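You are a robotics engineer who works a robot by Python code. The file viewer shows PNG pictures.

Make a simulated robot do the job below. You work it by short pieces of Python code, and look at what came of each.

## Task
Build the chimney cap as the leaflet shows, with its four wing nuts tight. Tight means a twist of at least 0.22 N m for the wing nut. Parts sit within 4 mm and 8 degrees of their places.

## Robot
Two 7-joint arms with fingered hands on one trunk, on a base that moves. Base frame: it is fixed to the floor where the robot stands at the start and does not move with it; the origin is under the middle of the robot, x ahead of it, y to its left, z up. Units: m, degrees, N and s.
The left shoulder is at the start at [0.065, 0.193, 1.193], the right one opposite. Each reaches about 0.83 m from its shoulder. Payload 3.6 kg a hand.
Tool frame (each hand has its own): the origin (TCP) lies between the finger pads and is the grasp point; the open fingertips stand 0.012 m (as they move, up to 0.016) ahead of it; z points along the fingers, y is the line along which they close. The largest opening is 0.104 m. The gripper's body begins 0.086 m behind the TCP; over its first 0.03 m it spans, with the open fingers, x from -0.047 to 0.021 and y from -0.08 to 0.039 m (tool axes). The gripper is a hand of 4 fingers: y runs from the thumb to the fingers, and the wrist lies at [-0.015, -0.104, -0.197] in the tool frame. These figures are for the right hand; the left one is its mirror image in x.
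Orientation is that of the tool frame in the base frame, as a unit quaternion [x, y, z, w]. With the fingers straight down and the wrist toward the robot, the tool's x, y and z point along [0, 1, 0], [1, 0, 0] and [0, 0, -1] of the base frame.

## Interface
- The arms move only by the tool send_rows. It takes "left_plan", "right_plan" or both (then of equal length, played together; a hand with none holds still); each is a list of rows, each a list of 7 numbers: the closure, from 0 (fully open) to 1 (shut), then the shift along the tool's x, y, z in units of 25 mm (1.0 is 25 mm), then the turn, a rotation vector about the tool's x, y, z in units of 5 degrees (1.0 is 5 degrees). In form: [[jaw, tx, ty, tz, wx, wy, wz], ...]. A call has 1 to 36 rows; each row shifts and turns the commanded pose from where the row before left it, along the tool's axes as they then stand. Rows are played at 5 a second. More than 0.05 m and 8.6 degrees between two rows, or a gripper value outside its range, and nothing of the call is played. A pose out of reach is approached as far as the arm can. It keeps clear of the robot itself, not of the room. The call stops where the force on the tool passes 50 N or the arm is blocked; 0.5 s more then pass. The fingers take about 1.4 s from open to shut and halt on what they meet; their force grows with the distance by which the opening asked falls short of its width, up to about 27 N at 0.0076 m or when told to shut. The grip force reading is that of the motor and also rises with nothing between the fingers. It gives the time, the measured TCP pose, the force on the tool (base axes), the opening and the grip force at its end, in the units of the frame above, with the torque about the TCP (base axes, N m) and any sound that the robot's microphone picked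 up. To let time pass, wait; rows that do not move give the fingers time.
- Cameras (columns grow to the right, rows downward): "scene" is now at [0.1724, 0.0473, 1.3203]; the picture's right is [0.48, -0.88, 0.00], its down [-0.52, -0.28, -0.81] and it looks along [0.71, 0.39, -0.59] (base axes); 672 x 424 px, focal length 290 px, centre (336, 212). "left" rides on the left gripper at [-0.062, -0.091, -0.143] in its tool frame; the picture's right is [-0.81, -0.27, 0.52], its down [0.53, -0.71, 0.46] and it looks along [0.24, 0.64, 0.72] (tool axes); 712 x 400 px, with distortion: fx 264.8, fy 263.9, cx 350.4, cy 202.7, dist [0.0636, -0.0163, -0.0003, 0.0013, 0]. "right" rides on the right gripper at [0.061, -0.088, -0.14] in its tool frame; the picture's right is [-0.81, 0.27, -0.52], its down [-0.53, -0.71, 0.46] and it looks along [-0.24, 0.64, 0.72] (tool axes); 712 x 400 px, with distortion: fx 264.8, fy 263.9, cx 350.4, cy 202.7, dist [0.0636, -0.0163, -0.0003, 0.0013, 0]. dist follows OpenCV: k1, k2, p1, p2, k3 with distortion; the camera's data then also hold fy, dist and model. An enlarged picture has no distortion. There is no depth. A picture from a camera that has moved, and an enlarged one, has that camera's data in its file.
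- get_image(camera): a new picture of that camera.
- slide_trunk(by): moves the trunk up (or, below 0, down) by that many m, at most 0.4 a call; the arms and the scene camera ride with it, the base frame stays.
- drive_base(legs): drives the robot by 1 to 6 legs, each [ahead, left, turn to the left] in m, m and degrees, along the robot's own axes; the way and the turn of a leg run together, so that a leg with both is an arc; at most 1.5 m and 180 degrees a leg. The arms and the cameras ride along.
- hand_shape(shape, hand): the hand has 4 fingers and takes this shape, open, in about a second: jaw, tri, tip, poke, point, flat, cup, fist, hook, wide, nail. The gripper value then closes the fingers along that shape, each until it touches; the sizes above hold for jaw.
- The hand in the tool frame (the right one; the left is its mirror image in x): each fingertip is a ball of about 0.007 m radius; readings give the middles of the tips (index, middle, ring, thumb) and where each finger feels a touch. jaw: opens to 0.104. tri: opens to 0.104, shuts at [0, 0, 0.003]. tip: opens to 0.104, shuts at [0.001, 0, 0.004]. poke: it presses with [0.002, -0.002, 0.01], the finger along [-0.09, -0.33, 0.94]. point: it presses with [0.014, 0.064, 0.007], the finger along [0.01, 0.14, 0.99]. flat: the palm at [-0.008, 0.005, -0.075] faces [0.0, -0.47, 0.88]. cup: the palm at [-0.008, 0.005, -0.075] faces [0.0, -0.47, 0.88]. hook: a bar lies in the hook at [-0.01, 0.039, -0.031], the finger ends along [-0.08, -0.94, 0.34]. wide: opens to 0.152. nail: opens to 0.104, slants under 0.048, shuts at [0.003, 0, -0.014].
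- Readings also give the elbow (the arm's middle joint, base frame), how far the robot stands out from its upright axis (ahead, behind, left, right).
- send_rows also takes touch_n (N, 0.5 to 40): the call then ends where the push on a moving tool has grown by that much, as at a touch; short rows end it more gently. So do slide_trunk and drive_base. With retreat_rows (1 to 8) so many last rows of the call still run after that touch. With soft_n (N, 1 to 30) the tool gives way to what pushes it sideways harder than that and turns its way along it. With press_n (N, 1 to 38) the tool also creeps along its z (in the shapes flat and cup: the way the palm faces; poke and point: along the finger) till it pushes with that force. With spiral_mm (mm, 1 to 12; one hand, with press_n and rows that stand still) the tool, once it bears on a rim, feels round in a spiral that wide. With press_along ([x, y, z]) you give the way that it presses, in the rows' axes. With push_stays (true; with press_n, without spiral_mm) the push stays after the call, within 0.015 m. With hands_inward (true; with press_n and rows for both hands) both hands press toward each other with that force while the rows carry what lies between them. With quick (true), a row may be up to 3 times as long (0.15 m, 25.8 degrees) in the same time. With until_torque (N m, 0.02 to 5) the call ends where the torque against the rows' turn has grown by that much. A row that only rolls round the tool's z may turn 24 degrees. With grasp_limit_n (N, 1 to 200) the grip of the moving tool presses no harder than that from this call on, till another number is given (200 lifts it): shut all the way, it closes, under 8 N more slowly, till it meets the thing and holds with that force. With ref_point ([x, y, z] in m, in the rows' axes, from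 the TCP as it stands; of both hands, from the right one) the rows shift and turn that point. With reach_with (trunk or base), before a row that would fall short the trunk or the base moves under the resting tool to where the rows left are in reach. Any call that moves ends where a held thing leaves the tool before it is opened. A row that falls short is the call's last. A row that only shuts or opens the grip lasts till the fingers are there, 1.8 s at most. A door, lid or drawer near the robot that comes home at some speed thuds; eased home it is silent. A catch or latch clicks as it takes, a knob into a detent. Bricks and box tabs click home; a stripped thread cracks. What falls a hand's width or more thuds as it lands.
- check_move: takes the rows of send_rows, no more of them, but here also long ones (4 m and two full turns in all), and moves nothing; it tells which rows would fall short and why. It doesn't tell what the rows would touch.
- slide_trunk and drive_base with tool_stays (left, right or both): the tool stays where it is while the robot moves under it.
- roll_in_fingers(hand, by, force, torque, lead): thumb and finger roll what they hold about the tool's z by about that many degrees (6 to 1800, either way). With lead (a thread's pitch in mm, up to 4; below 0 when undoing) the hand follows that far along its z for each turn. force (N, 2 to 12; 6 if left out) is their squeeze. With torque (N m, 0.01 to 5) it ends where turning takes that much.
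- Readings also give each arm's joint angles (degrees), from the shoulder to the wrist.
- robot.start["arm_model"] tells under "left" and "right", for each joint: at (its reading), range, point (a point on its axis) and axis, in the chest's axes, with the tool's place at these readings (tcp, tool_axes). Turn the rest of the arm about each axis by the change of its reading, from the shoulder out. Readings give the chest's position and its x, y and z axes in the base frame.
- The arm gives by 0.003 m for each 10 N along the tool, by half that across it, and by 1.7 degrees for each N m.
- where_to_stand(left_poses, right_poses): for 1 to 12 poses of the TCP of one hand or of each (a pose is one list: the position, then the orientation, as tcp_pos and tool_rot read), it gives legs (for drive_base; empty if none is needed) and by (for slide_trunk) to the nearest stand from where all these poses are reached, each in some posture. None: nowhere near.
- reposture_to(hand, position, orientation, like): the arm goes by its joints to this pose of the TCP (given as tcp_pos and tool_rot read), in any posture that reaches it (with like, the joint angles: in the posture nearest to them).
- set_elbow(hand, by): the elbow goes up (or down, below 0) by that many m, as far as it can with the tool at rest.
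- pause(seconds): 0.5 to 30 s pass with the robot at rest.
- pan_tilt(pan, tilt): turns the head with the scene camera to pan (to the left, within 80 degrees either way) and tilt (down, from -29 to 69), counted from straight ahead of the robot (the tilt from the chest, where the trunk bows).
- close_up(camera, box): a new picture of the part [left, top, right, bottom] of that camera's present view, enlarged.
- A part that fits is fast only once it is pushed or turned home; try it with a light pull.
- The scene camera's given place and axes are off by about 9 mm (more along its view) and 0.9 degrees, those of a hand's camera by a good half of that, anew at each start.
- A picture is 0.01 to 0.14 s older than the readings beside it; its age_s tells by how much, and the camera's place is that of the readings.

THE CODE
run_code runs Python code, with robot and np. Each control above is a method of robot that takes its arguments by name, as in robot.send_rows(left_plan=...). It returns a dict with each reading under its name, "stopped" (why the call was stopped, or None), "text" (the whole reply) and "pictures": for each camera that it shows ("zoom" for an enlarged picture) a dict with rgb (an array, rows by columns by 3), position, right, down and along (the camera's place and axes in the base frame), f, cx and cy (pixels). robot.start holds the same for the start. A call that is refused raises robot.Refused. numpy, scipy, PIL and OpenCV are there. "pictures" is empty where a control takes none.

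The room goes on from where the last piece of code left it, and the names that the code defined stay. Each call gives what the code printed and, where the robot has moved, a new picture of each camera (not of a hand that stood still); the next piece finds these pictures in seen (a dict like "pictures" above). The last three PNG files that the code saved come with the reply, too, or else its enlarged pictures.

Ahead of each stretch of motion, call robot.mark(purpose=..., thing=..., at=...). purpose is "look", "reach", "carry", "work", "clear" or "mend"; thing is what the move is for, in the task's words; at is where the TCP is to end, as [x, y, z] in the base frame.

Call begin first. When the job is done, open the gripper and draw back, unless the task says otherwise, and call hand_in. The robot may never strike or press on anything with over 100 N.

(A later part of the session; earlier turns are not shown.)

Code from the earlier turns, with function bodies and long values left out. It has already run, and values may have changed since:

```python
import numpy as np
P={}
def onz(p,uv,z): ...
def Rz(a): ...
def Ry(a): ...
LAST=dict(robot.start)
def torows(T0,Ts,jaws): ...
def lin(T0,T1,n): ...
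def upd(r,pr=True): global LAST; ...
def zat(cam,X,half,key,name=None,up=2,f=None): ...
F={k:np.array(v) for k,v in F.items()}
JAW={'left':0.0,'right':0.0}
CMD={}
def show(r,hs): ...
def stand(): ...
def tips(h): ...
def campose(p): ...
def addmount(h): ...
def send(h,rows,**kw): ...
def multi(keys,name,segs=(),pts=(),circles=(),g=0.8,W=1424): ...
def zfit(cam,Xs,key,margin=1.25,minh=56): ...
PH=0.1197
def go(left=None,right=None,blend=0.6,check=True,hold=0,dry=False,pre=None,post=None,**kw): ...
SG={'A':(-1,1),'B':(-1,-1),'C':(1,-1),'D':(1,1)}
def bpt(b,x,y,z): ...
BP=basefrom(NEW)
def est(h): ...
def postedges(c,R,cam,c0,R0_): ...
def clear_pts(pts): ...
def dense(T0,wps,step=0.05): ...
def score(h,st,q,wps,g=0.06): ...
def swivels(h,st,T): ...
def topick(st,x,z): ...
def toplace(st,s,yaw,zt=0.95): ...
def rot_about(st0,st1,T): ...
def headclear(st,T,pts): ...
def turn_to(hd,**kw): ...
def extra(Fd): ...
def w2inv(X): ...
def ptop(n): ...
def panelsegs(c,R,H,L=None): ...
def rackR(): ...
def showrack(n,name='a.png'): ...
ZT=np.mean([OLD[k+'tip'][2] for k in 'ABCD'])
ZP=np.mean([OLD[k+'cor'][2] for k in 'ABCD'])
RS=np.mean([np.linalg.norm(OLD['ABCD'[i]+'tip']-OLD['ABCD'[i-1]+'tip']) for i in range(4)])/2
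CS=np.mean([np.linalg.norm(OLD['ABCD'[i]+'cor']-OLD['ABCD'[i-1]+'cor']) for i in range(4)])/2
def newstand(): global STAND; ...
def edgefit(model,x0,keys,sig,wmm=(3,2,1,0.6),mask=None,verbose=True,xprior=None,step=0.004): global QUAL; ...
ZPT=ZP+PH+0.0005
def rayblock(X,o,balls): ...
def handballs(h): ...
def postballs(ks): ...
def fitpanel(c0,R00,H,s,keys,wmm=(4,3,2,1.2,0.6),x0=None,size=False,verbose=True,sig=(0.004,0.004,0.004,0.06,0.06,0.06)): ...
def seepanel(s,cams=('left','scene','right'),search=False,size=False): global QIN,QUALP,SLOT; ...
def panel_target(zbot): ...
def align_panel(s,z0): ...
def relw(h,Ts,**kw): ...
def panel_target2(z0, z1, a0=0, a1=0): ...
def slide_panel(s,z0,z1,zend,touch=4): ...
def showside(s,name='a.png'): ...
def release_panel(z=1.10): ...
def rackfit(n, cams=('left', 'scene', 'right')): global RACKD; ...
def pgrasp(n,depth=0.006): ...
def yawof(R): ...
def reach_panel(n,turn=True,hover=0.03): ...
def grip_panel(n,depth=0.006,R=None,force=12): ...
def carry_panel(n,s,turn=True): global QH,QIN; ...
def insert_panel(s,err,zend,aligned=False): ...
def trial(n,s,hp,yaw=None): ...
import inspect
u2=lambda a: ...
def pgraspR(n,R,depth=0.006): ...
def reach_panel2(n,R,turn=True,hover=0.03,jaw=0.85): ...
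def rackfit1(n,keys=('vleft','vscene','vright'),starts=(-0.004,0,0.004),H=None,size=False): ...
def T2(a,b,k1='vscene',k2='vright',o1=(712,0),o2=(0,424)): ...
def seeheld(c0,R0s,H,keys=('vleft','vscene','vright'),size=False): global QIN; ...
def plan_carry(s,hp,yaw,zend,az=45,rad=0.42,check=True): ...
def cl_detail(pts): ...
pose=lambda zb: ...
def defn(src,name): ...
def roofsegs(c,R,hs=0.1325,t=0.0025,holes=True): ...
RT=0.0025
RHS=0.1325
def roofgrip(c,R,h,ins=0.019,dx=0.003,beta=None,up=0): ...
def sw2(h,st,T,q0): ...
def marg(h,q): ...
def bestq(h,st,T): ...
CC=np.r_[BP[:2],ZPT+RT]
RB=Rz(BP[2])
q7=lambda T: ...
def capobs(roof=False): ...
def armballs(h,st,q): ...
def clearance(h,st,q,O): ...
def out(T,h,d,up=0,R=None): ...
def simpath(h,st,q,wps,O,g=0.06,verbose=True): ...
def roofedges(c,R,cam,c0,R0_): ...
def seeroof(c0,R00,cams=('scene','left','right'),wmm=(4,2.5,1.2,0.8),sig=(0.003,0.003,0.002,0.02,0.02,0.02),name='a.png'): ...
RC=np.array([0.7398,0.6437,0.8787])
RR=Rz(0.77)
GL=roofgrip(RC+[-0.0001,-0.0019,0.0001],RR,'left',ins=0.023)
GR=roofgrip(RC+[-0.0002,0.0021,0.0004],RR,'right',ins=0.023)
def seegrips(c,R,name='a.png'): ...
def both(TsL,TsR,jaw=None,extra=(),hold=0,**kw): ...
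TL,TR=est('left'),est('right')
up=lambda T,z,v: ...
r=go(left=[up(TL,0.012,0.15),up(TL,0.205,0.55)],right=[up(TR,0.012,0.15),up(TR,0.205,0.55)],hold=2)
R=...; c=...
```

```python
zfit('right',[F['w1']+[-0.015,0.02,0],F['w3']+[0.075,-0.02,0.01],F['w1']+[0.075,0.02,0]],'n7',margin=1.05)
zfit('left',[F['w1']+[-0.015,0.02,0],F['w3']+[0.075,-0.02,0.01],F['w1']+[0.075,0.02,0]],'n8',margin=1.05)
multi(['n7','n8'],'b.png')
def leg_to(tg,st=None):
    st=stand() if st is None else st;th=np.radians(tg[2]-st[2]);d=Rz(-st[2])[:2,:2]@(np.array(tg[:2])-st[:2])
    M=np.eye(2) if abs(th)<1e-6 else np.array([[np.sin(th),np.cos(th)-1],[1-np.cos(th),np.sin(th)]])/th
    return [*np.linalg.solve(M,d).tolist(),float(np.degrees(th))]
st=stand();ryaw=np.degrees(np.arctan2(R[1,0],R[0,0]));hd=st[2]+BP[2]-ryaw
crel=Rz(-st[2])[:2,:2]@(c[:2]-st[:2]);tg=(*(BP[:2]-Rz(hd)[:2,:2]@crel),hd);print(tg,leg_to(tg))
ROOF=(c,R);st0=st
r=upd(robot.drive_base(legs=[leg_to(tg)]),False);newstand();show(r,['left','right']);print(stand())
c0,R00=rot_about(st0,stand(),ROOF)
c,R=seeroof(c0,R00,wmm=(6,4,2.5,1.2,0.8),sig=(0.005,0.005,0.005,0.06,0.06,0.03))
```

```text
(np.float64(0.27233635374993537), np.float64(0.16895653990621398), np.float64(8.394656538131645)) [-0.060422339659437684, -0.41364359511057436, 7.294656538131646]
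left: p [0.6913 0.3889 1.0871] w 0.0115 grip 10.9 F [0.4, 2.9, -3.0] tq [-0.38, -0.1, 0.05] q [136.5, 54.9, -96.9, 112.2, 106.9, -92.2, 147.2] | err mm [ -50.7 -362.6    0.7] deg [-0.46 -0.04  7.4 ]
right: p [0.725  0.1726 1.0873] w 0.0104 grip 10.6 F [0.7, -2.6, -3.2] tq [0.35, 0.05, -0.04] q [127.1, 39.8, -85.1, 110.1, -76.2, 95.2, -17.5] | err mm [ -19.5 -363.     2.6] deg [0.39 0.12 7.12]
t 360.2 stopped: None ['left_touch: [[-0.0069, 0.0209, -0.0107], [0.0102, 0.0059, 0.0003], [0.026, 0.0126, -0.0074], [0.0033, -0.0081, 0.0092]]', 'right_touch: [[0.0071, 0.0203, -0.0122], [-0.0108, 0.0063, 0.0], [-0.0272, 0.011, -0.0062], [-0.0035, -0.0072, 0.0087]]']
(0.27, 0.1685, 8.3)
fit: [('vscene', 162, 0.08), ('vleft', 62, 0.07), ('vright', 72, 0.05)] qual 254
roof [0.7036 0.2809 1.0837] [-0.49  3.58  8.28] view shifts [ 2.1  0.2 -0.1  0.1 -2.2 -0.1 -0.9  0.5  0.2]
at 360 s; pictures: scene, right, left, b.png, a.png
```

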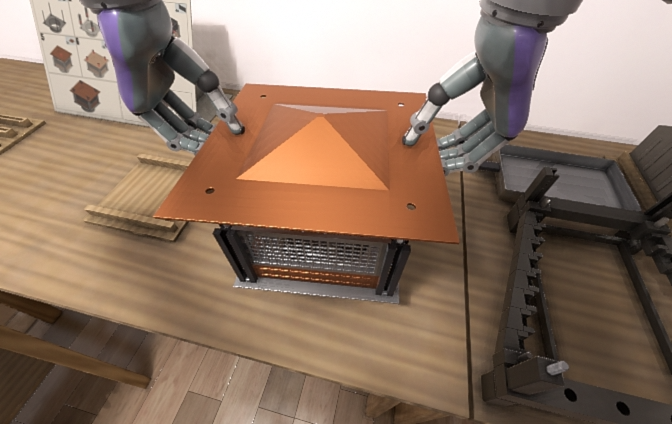

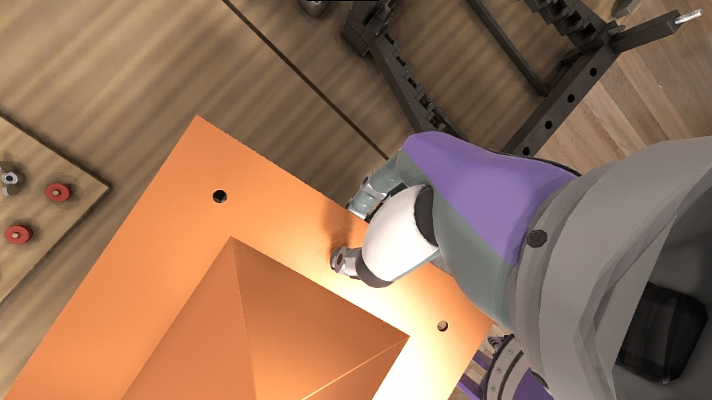

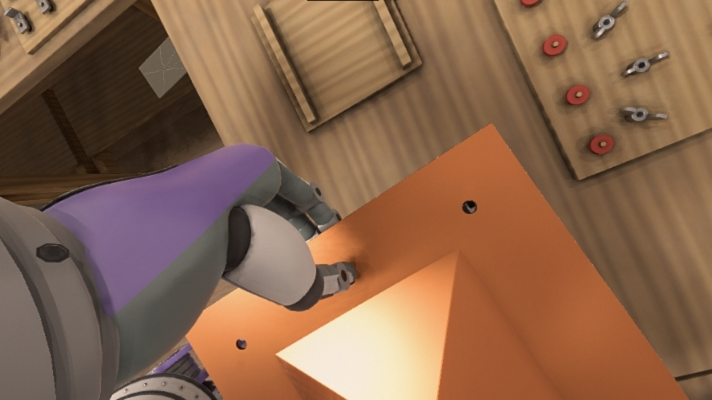

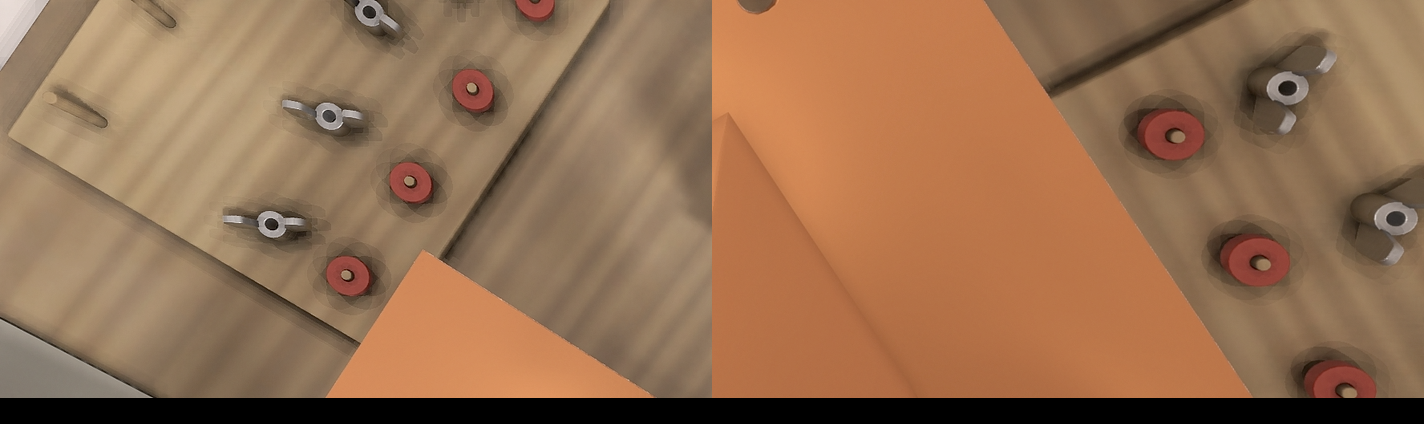

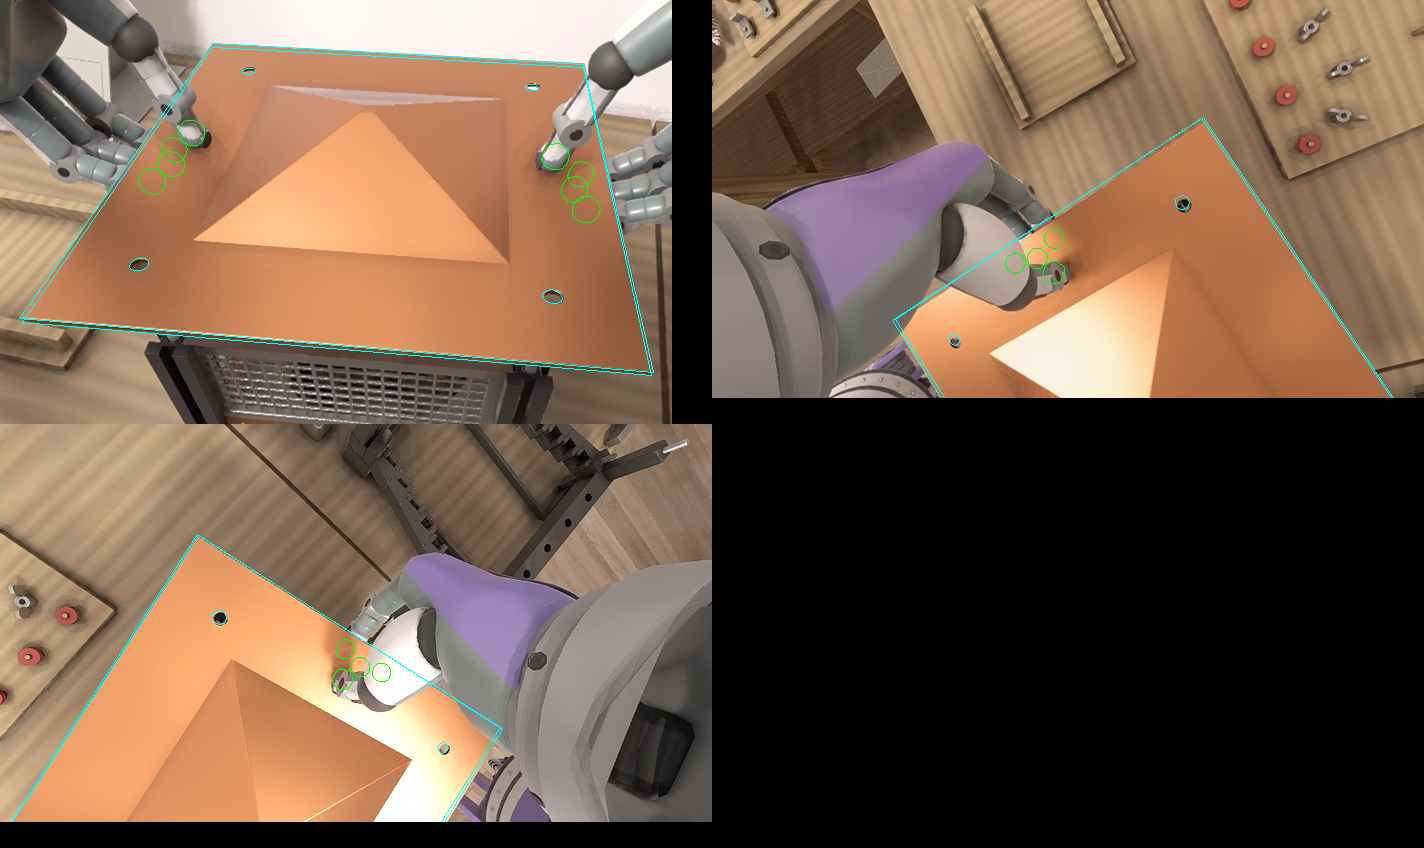

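```python
def seecapfront(name='b.png'):
    b0=BP.copy();zfit('scene',[F[k+'cor'] for k in 'AB']+[F[k+'tip']-[0,0,0.04] for k in 'AB'],'bscene',margin=1.15)
    def model(x,cam,xs):
        b=b0+[x[0],x[1],np.degrees(x[2])];dz=np.array([0,0,x[3]]);ctr=bpt(b,0,0,ZP)+dz
        A,B=bpt(b,-CS,CS,ZP)+dz,bpt(b,-CS,-CS,ZP)+dz
        E=[(A-[0,0,0.002],B-[0,0,0.002],ctr,0),(A,bpt(b,-CS+0.03,CS,ZP)+dz,ctr,0),(B,bpt(b,-CS+0.03,-CS,ZP)+dz,ctr,0)]
        for k in 'AB':
            pc=bpt(b,*(RS*np.array(SG[k])),ZPT-PH/2)+dz;pc0=bpt(b0,*(RS*np.array(SG[k])),ZPT-PH/2)
            for P0,P1,I,pol in postedges(pc,Rz(b[2]),cam,pc0,Rz(b0[2])):
                if abs(P0[2]-P1[2])>0.05 or P0[2]<0.95: E.append((P0,P1,I,0))
        return E
    def mask(X,p,o):
        t=(ROOF[0][2]-o[2])/(X[2]-o[2]);Y=ROOF[1].T@(o+(X-o)*t-ROOF[0]);return max(abs(Y[0]),abs(Y[1]))<RHS+0.008
    x=edgefit(model,np.zeros(4),['bscene'],np.array([0.004,0.004,0.02,0.0007]),(3,2,1,0.7),mask,step=0.003)
    b=b0+[x[0],x[1],np.degrees(x[2])];print('cap in scene',b.round(4),'dz',round(x[3]*1000,1))
    segs=[(e[0],e[1]) for e in model(x,campose(P['bscene'])[0],x)];return b,segs
ROOF=(c,R)
b,segs=seecapfront()
cs_,Rs_=seeroof(c,R,cams=('scene',),wmm=(2.5,1.2,0.8),name='c.png')
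for k,h in (('D','left'),('C','right')): zat(h,ROOF[0]+ROOF[1]@np.r_[RS*np.array(SG[k]),0],12,'h'+k)
multi(['bscene','vscene','hD','hC'],'a.png',segs)
```

```text
fit: [('bscene', 327, 0.09)] qual 213
cap in scene [0.7026 0.281  8.1546] dz 2.0
fit: [('vscene', 160, 0.09)] qual 128
roof [0.7055 0.2811 1.0836] [-0.47  3.57  8.32] view shifts [ 0.2  0.  -0. ]
at 360 s; pictures: c.png, a.png
```

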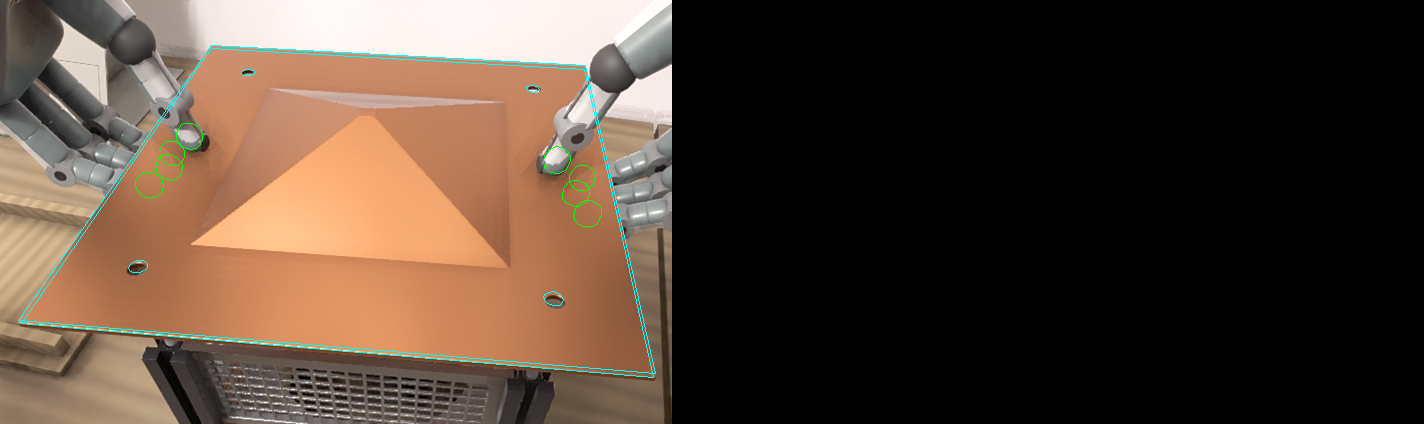

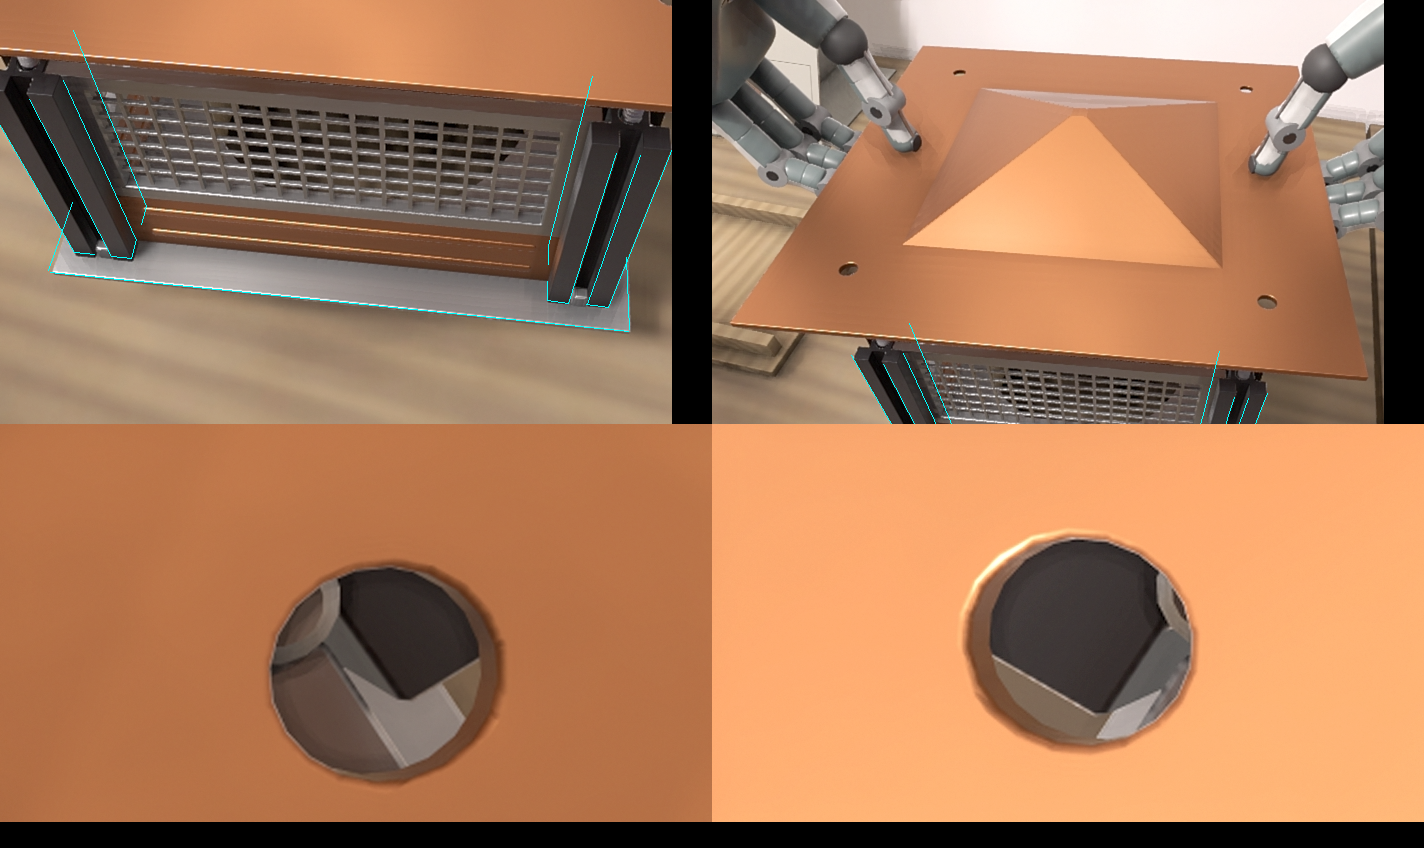

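```python
def roofmove(targets,**kw):
    # targets: roof poses; both hands ride rigidly with the roof as last measured
    c,R=ROOF;L=[]
    for h in ('left','right'):
        T=est(h);L.append([(ct+Rt@R.T@(T[0]-c),Rt@R.T@T[1]) for ct,Rt in targets])
    return both(L[0],L[1],**kw)
def rooftg(zfar,pitch=1.0,xy=None,yaw=None):
    xy=BP[:2] if xy is None else xy;yaw=BP[2] if yaw is None else yaw
    return np.r_[xy,zfar+RT+RS*np.sin(np.radians(pitch))],Rz(yaw)@Ry(pitch)
def circ(c,r,n=16): 
    an=np.linspace(0,2*np.pi,n+1);p=[c+r*np.array([np.cos(a),np.sin(a),0]) for a in an];return list(zip(p[:-1],p[1:]))
def showholes(name='a.png',half=7):
    c,R=ROOF;keys=[]
    for k,h in (('D','left'),('C','right'),('A','left'),('B','right')):
        zat(h,c+R@np.r_[RS*np.array(SG[k]),0],half*1.6,'h'+k);keys.append('h'+k)
    multi(keys,name,[])
ROOF=(np.array([0.7040,0.2810,1.0837]),R)
tg=rooftg(ZT+0.004);r=roofmove(lin(ROOF,tg,5),hold=2)
ROOF=seeroof(*tg,name='b.png');showholes()
```

```text
left: p [0.6901 0.3895 1.0662] w 0.0111 grip 10.6 F [-0.5, 1.8, -3.6] tq [-0.32, -0.09, -0.02] q [134.4, 56.9, -97.5, 116.0, 102.7, -88.5, 148.4] | err mm [-0.4  1.1 -0.2] deg [-0.66 -0.08 -0.11]
right: p [0.7218 0.1727 1.0664] w 0.0099 grip 11.2 F [0.7, -2.6, -2.7] tq [0.27, 0.02, -0.04] q [124.9, 41.7, -85.9, 114.5, -80.6, 91.6, -15.9] | err mm [-0.4 -0.3  1.2] deg [0.56 0.13 0.01]
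t 361.7 stopped: None ['left_mean force: [-1.04, 2.17, -2.77]', 'left_touch: [[-0.007, 0.02, -0.0111], [0.0106, 0.0053, 0.0001], [0.0266, 0.0124, -0.0064], [0.003, -0.0082, 0.0082]]', 'right_mean force: [0.5, -2.14, -3.46]', 'right_touch: [[0.0083, 0.0204, -0.0115], [-0.0102, 0.0052, 0.0004], [-0.0277, 0.0105, -0.0061], [-0.0027, -0.0067, 0.0079]]', "left joints allow a turn about the tool's z of: [100.0, -70.0]", "right joints allow a turn about the tool's z of: [240.0, -120.0]"]
fit: [('vscene', 159, 0.09), ('vleft', 62, 0.09), ('vright', 73, 0.04)] qual 253
roof [0.7022 0.281  1.0633] [-0.27  1.15  8.07] view shifts [ 1.7  0.2  0.1 -0.1 -2.  -0.6 -0.9  0.4  0.7]
at 362 s; pictures: scene, right, left, b.png, a.png
```

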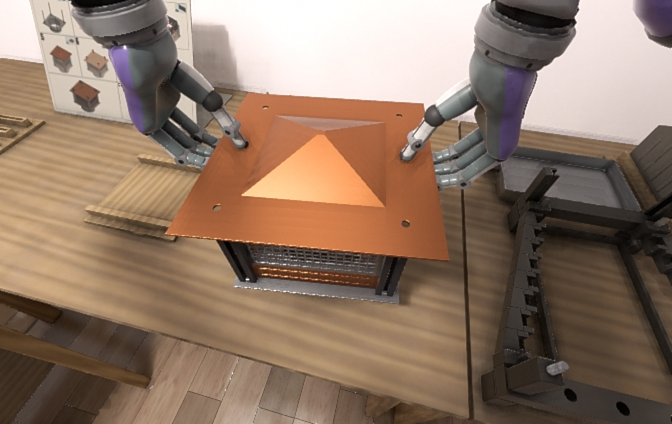

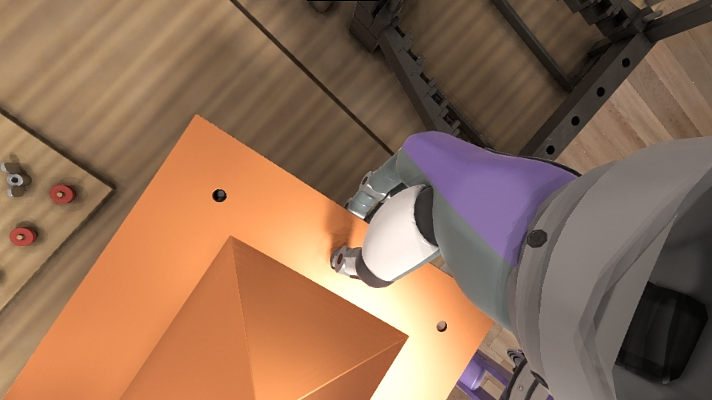

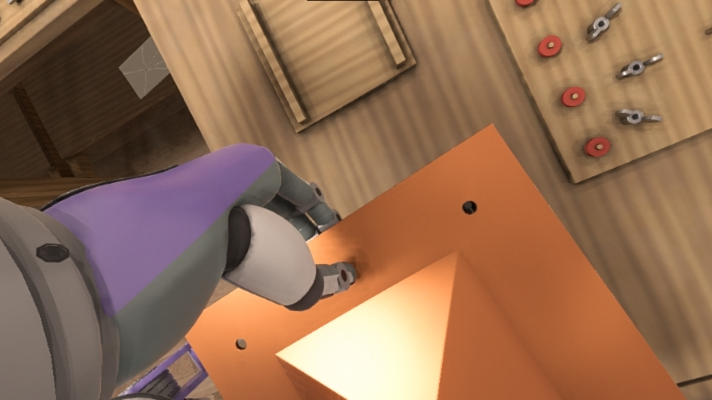

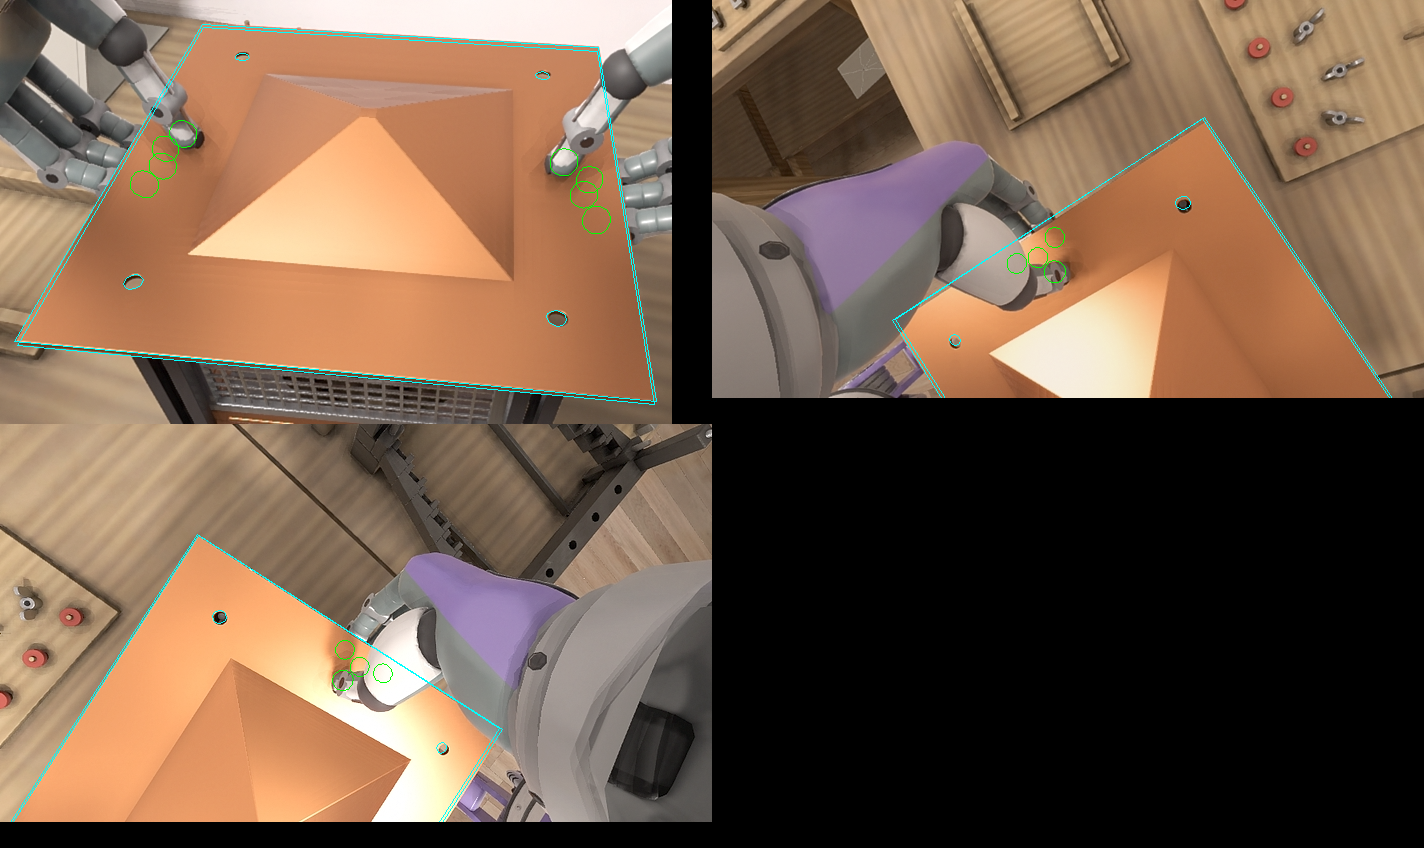

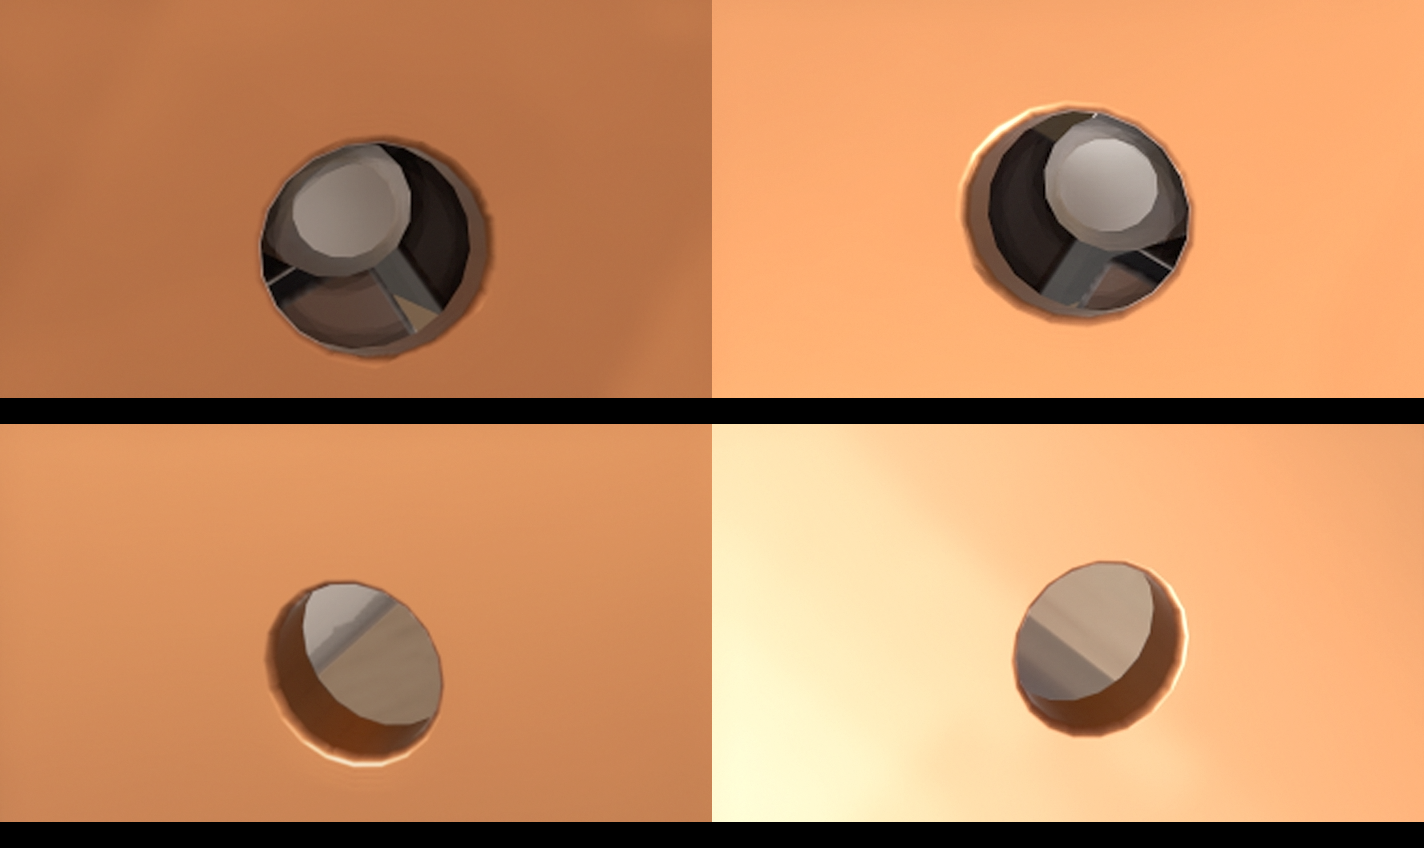

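```python
def holeoff(obs):
    c,R=ROOF;res={}
    for g in (0.004,0.005,0.006,0.007,0.008,0.009):
        o=[]
        for k,(hu,tu) in obs.items():
            z=(c+R@np.r_[RS*np.array(SG[k]),0])[2];H=onz('h'+k,u2(hu),z);Tp=onz('h'+k,u2(tu),z-g);o.append((Rz(-BP[2])@(Tp-H))[:2]*1000)
        print('tip under top face',g*1000,'rod minus hole (ahead,left) mm',np.round(o,2).tolist())
holeoff({'D':((376,247),(345,210)),'C':((365,213),(395,184))})
b,segs=seecapfront()
```

```text
tip under top face 4.0 rod minus hole (ahead,left) mm [[0.4, 1.01], [0.41, -0.81]]
tip under top face 5.0 rod minus hole (ahead,left) mm [[0.55, 0.79], [0.6, -0.59]]
tip under top face 6.0 rod minus hole (ahead,left) mm [[0.7, 0.57], [0.8, -0.38]]
tip under top face 7.0 rod minus hole (ahead,left) mm [[0.86, 0.35], [0.99, -0.17]]
tip under top face 8.0 rod minus hole (ahead,left) mm [[1.01, 0.13], [1.18, 0.04]]
tip under top face 9.0 rod minus hole (ahead,left) mm [[1.16, -0.09], [1.38, 0.26]]
fit: [('bscene', 280, 0.07)] qual 189
cap in scene [0.7023 0.2812 8.1517] dz 2.2
at 362 s; pictures: 2060_zoom.png
```

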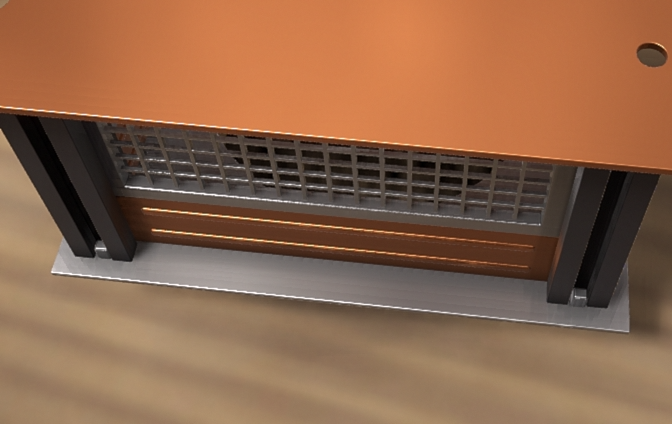

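```python
c,R=ROOF;xy=c[:2]+(Rz(BP[2])@[0.0011,0.0001,0])[:2];yaw=np.degrees(np.arctan2(R[1,0],R[0,0]))+0.05
z0=c[2]-RT-RS*np.sin(np.radians(1.15))
tgs=[rooftg(z0-0.002,1.1,xy,yaw),rooftg(z0-0.005,1.0,xy,yaw),rooftg(z0-0.008,0.9,xy,yaw),rooftg(z0-0.011,0.7,xy,yaw),rooftg(z0-0.015,0.4,xy,yaw),rooftg(z0-0.019,0.2,xy,yaw),rooftg(z0-0.023,0,xy,yaw),rooftg(z0-0.026,0,xy,yaw),rooftg(z0-0.028,0,xy,yaw)]
r=roofmove(tgs,touch_n=3)
zc=c[2]+(est('left')[0][2]+est('right')[0][2])/2-1.0663
ROOF=seeroof(np.r_[xy,zc],Rz(yaw),name='b.png');showholes()
```

```text
left: p [0.6907 0.3914 1.0386] w 0.0121 grip 10.8 F [0.1, 1.6, -4.1] tq [-0.31, -0.08, 0.01] q [131.3, 58.0, -98.7, 118.5, 97.9, -85.0, 149.5] | err mm [-0.4  2.6  1.7] deg [ 0.11 -0.37 -0.13]
right: p [0.7218 0.1732 1.0374] w 0.0094 grip 11.2 F [-0.4, -2.1, -3.8] tq [0.32, 0.07, -0.05] q [121.6, 42.5, -87.4, 116.5, -85.2, 88.6, -15.0] | err mm [-0.4  0.5  1.2] deg [ 0.12  0.14 -0.27]
t 364.2 stopped: stopped in row 9 (right hand): the force on the tool changed by as much as was asked; the commanded pose now lies on the row's line, as far along as the tool got ['left_touch: [[-0.0069, 0.02, -0.0111], [0.0103, 0.0052, 0.0005], [0.0274, 0.0099, -0.005], [0.0032, -0.0092, 0.0081]]', 'right_touch: [[0.0077, 0.0205, -0.0107], [-0.0106, 0.0049, 0.0005], [-0.0275, 0.0093, -0.0062], [-0.0032, -0.0091, 0.0087]]', "left joints allow a turn about the tool's z of: [100.0, -80.0]", "right joints allow a turn about the tool's z of: [360.0, -220.0]", "stopped in row 9 (right hand): the force on the tool changed by as much as was asked; the commanded pose now lies on the row's line, as far along as the tool got"]
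fit: [('vscene', 163, 0.11), ('vleft', 62, 0.07), ('vright', 71, 0.04)] qual 247
roof [0.7038 0.2819 1.0365] [0.17 0.24 8.21] view shifts [ 0.7  0.1 -0.7 -0.1 -1.3  0.6 -0.4  1.   0.2]
at 364 s; pictures: scene, right, left, b.png, a.png
```

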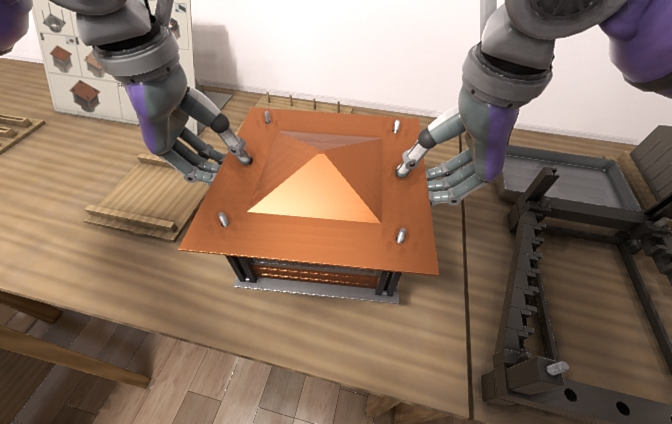

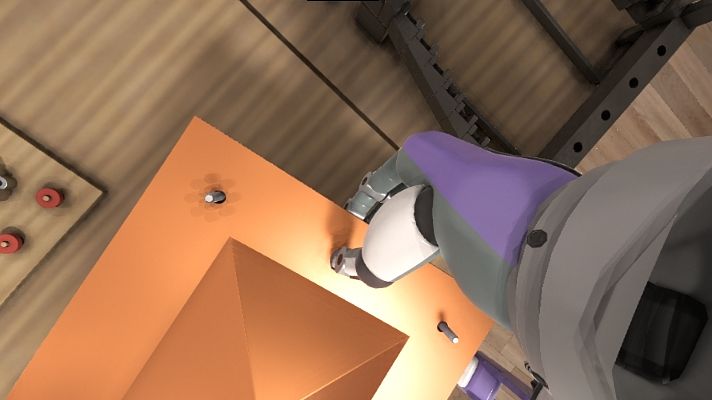

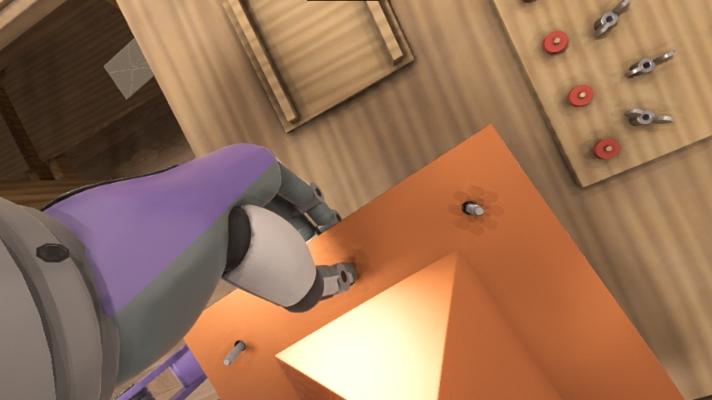

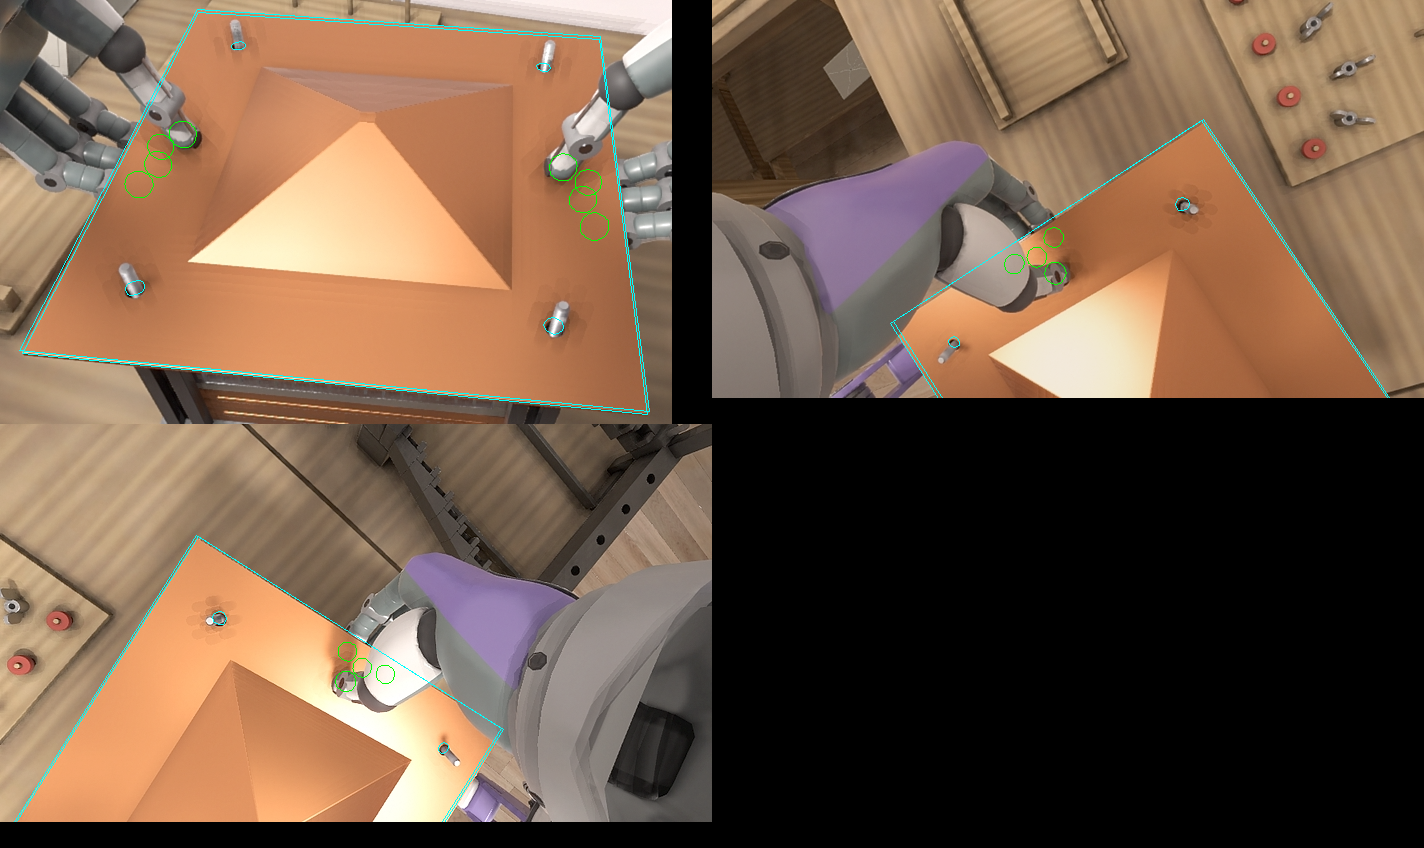

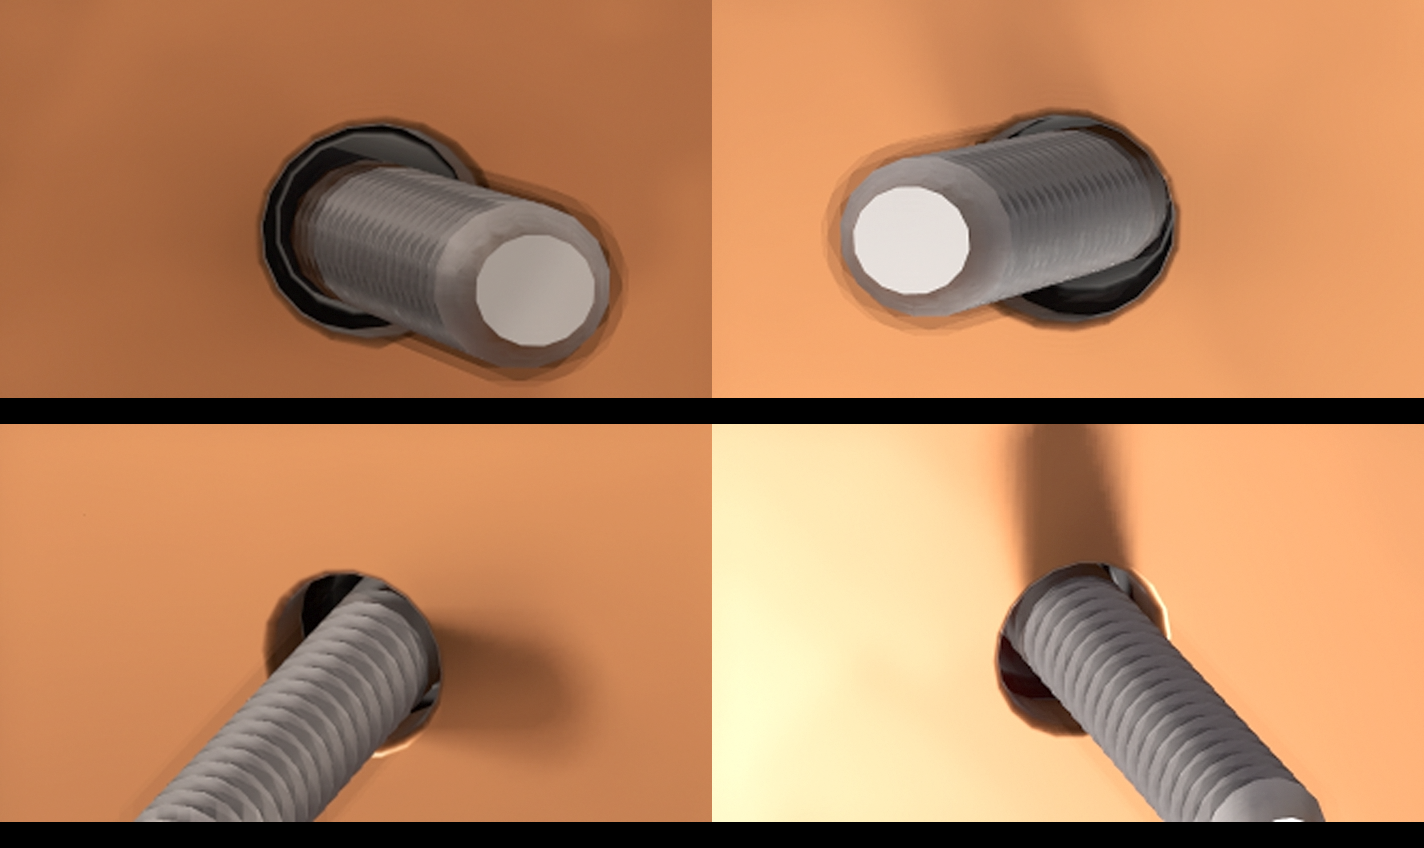

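```python
NUT={1:np.array([1.015,0.555,0.868]),2:np.array([1.015,0.49,0.868]),3:np.array([1.02,0.425,0.868]),4:np.array([1.005,0.37,0.868])}
for i in (2,3,4): zat('left',NUT[i],28,'nl%d'%i)
zat('right',NUT[4],28,'nr4')
multi(['nl2','nl3','nl4','nr4'],'a.png',pts=list(NUT.values()))
multi(['n1','n2','n7','n8'],'b.png',pts=list(NUT.values()))
```

```text
at 364 s; pictures: a.png, b.png
```

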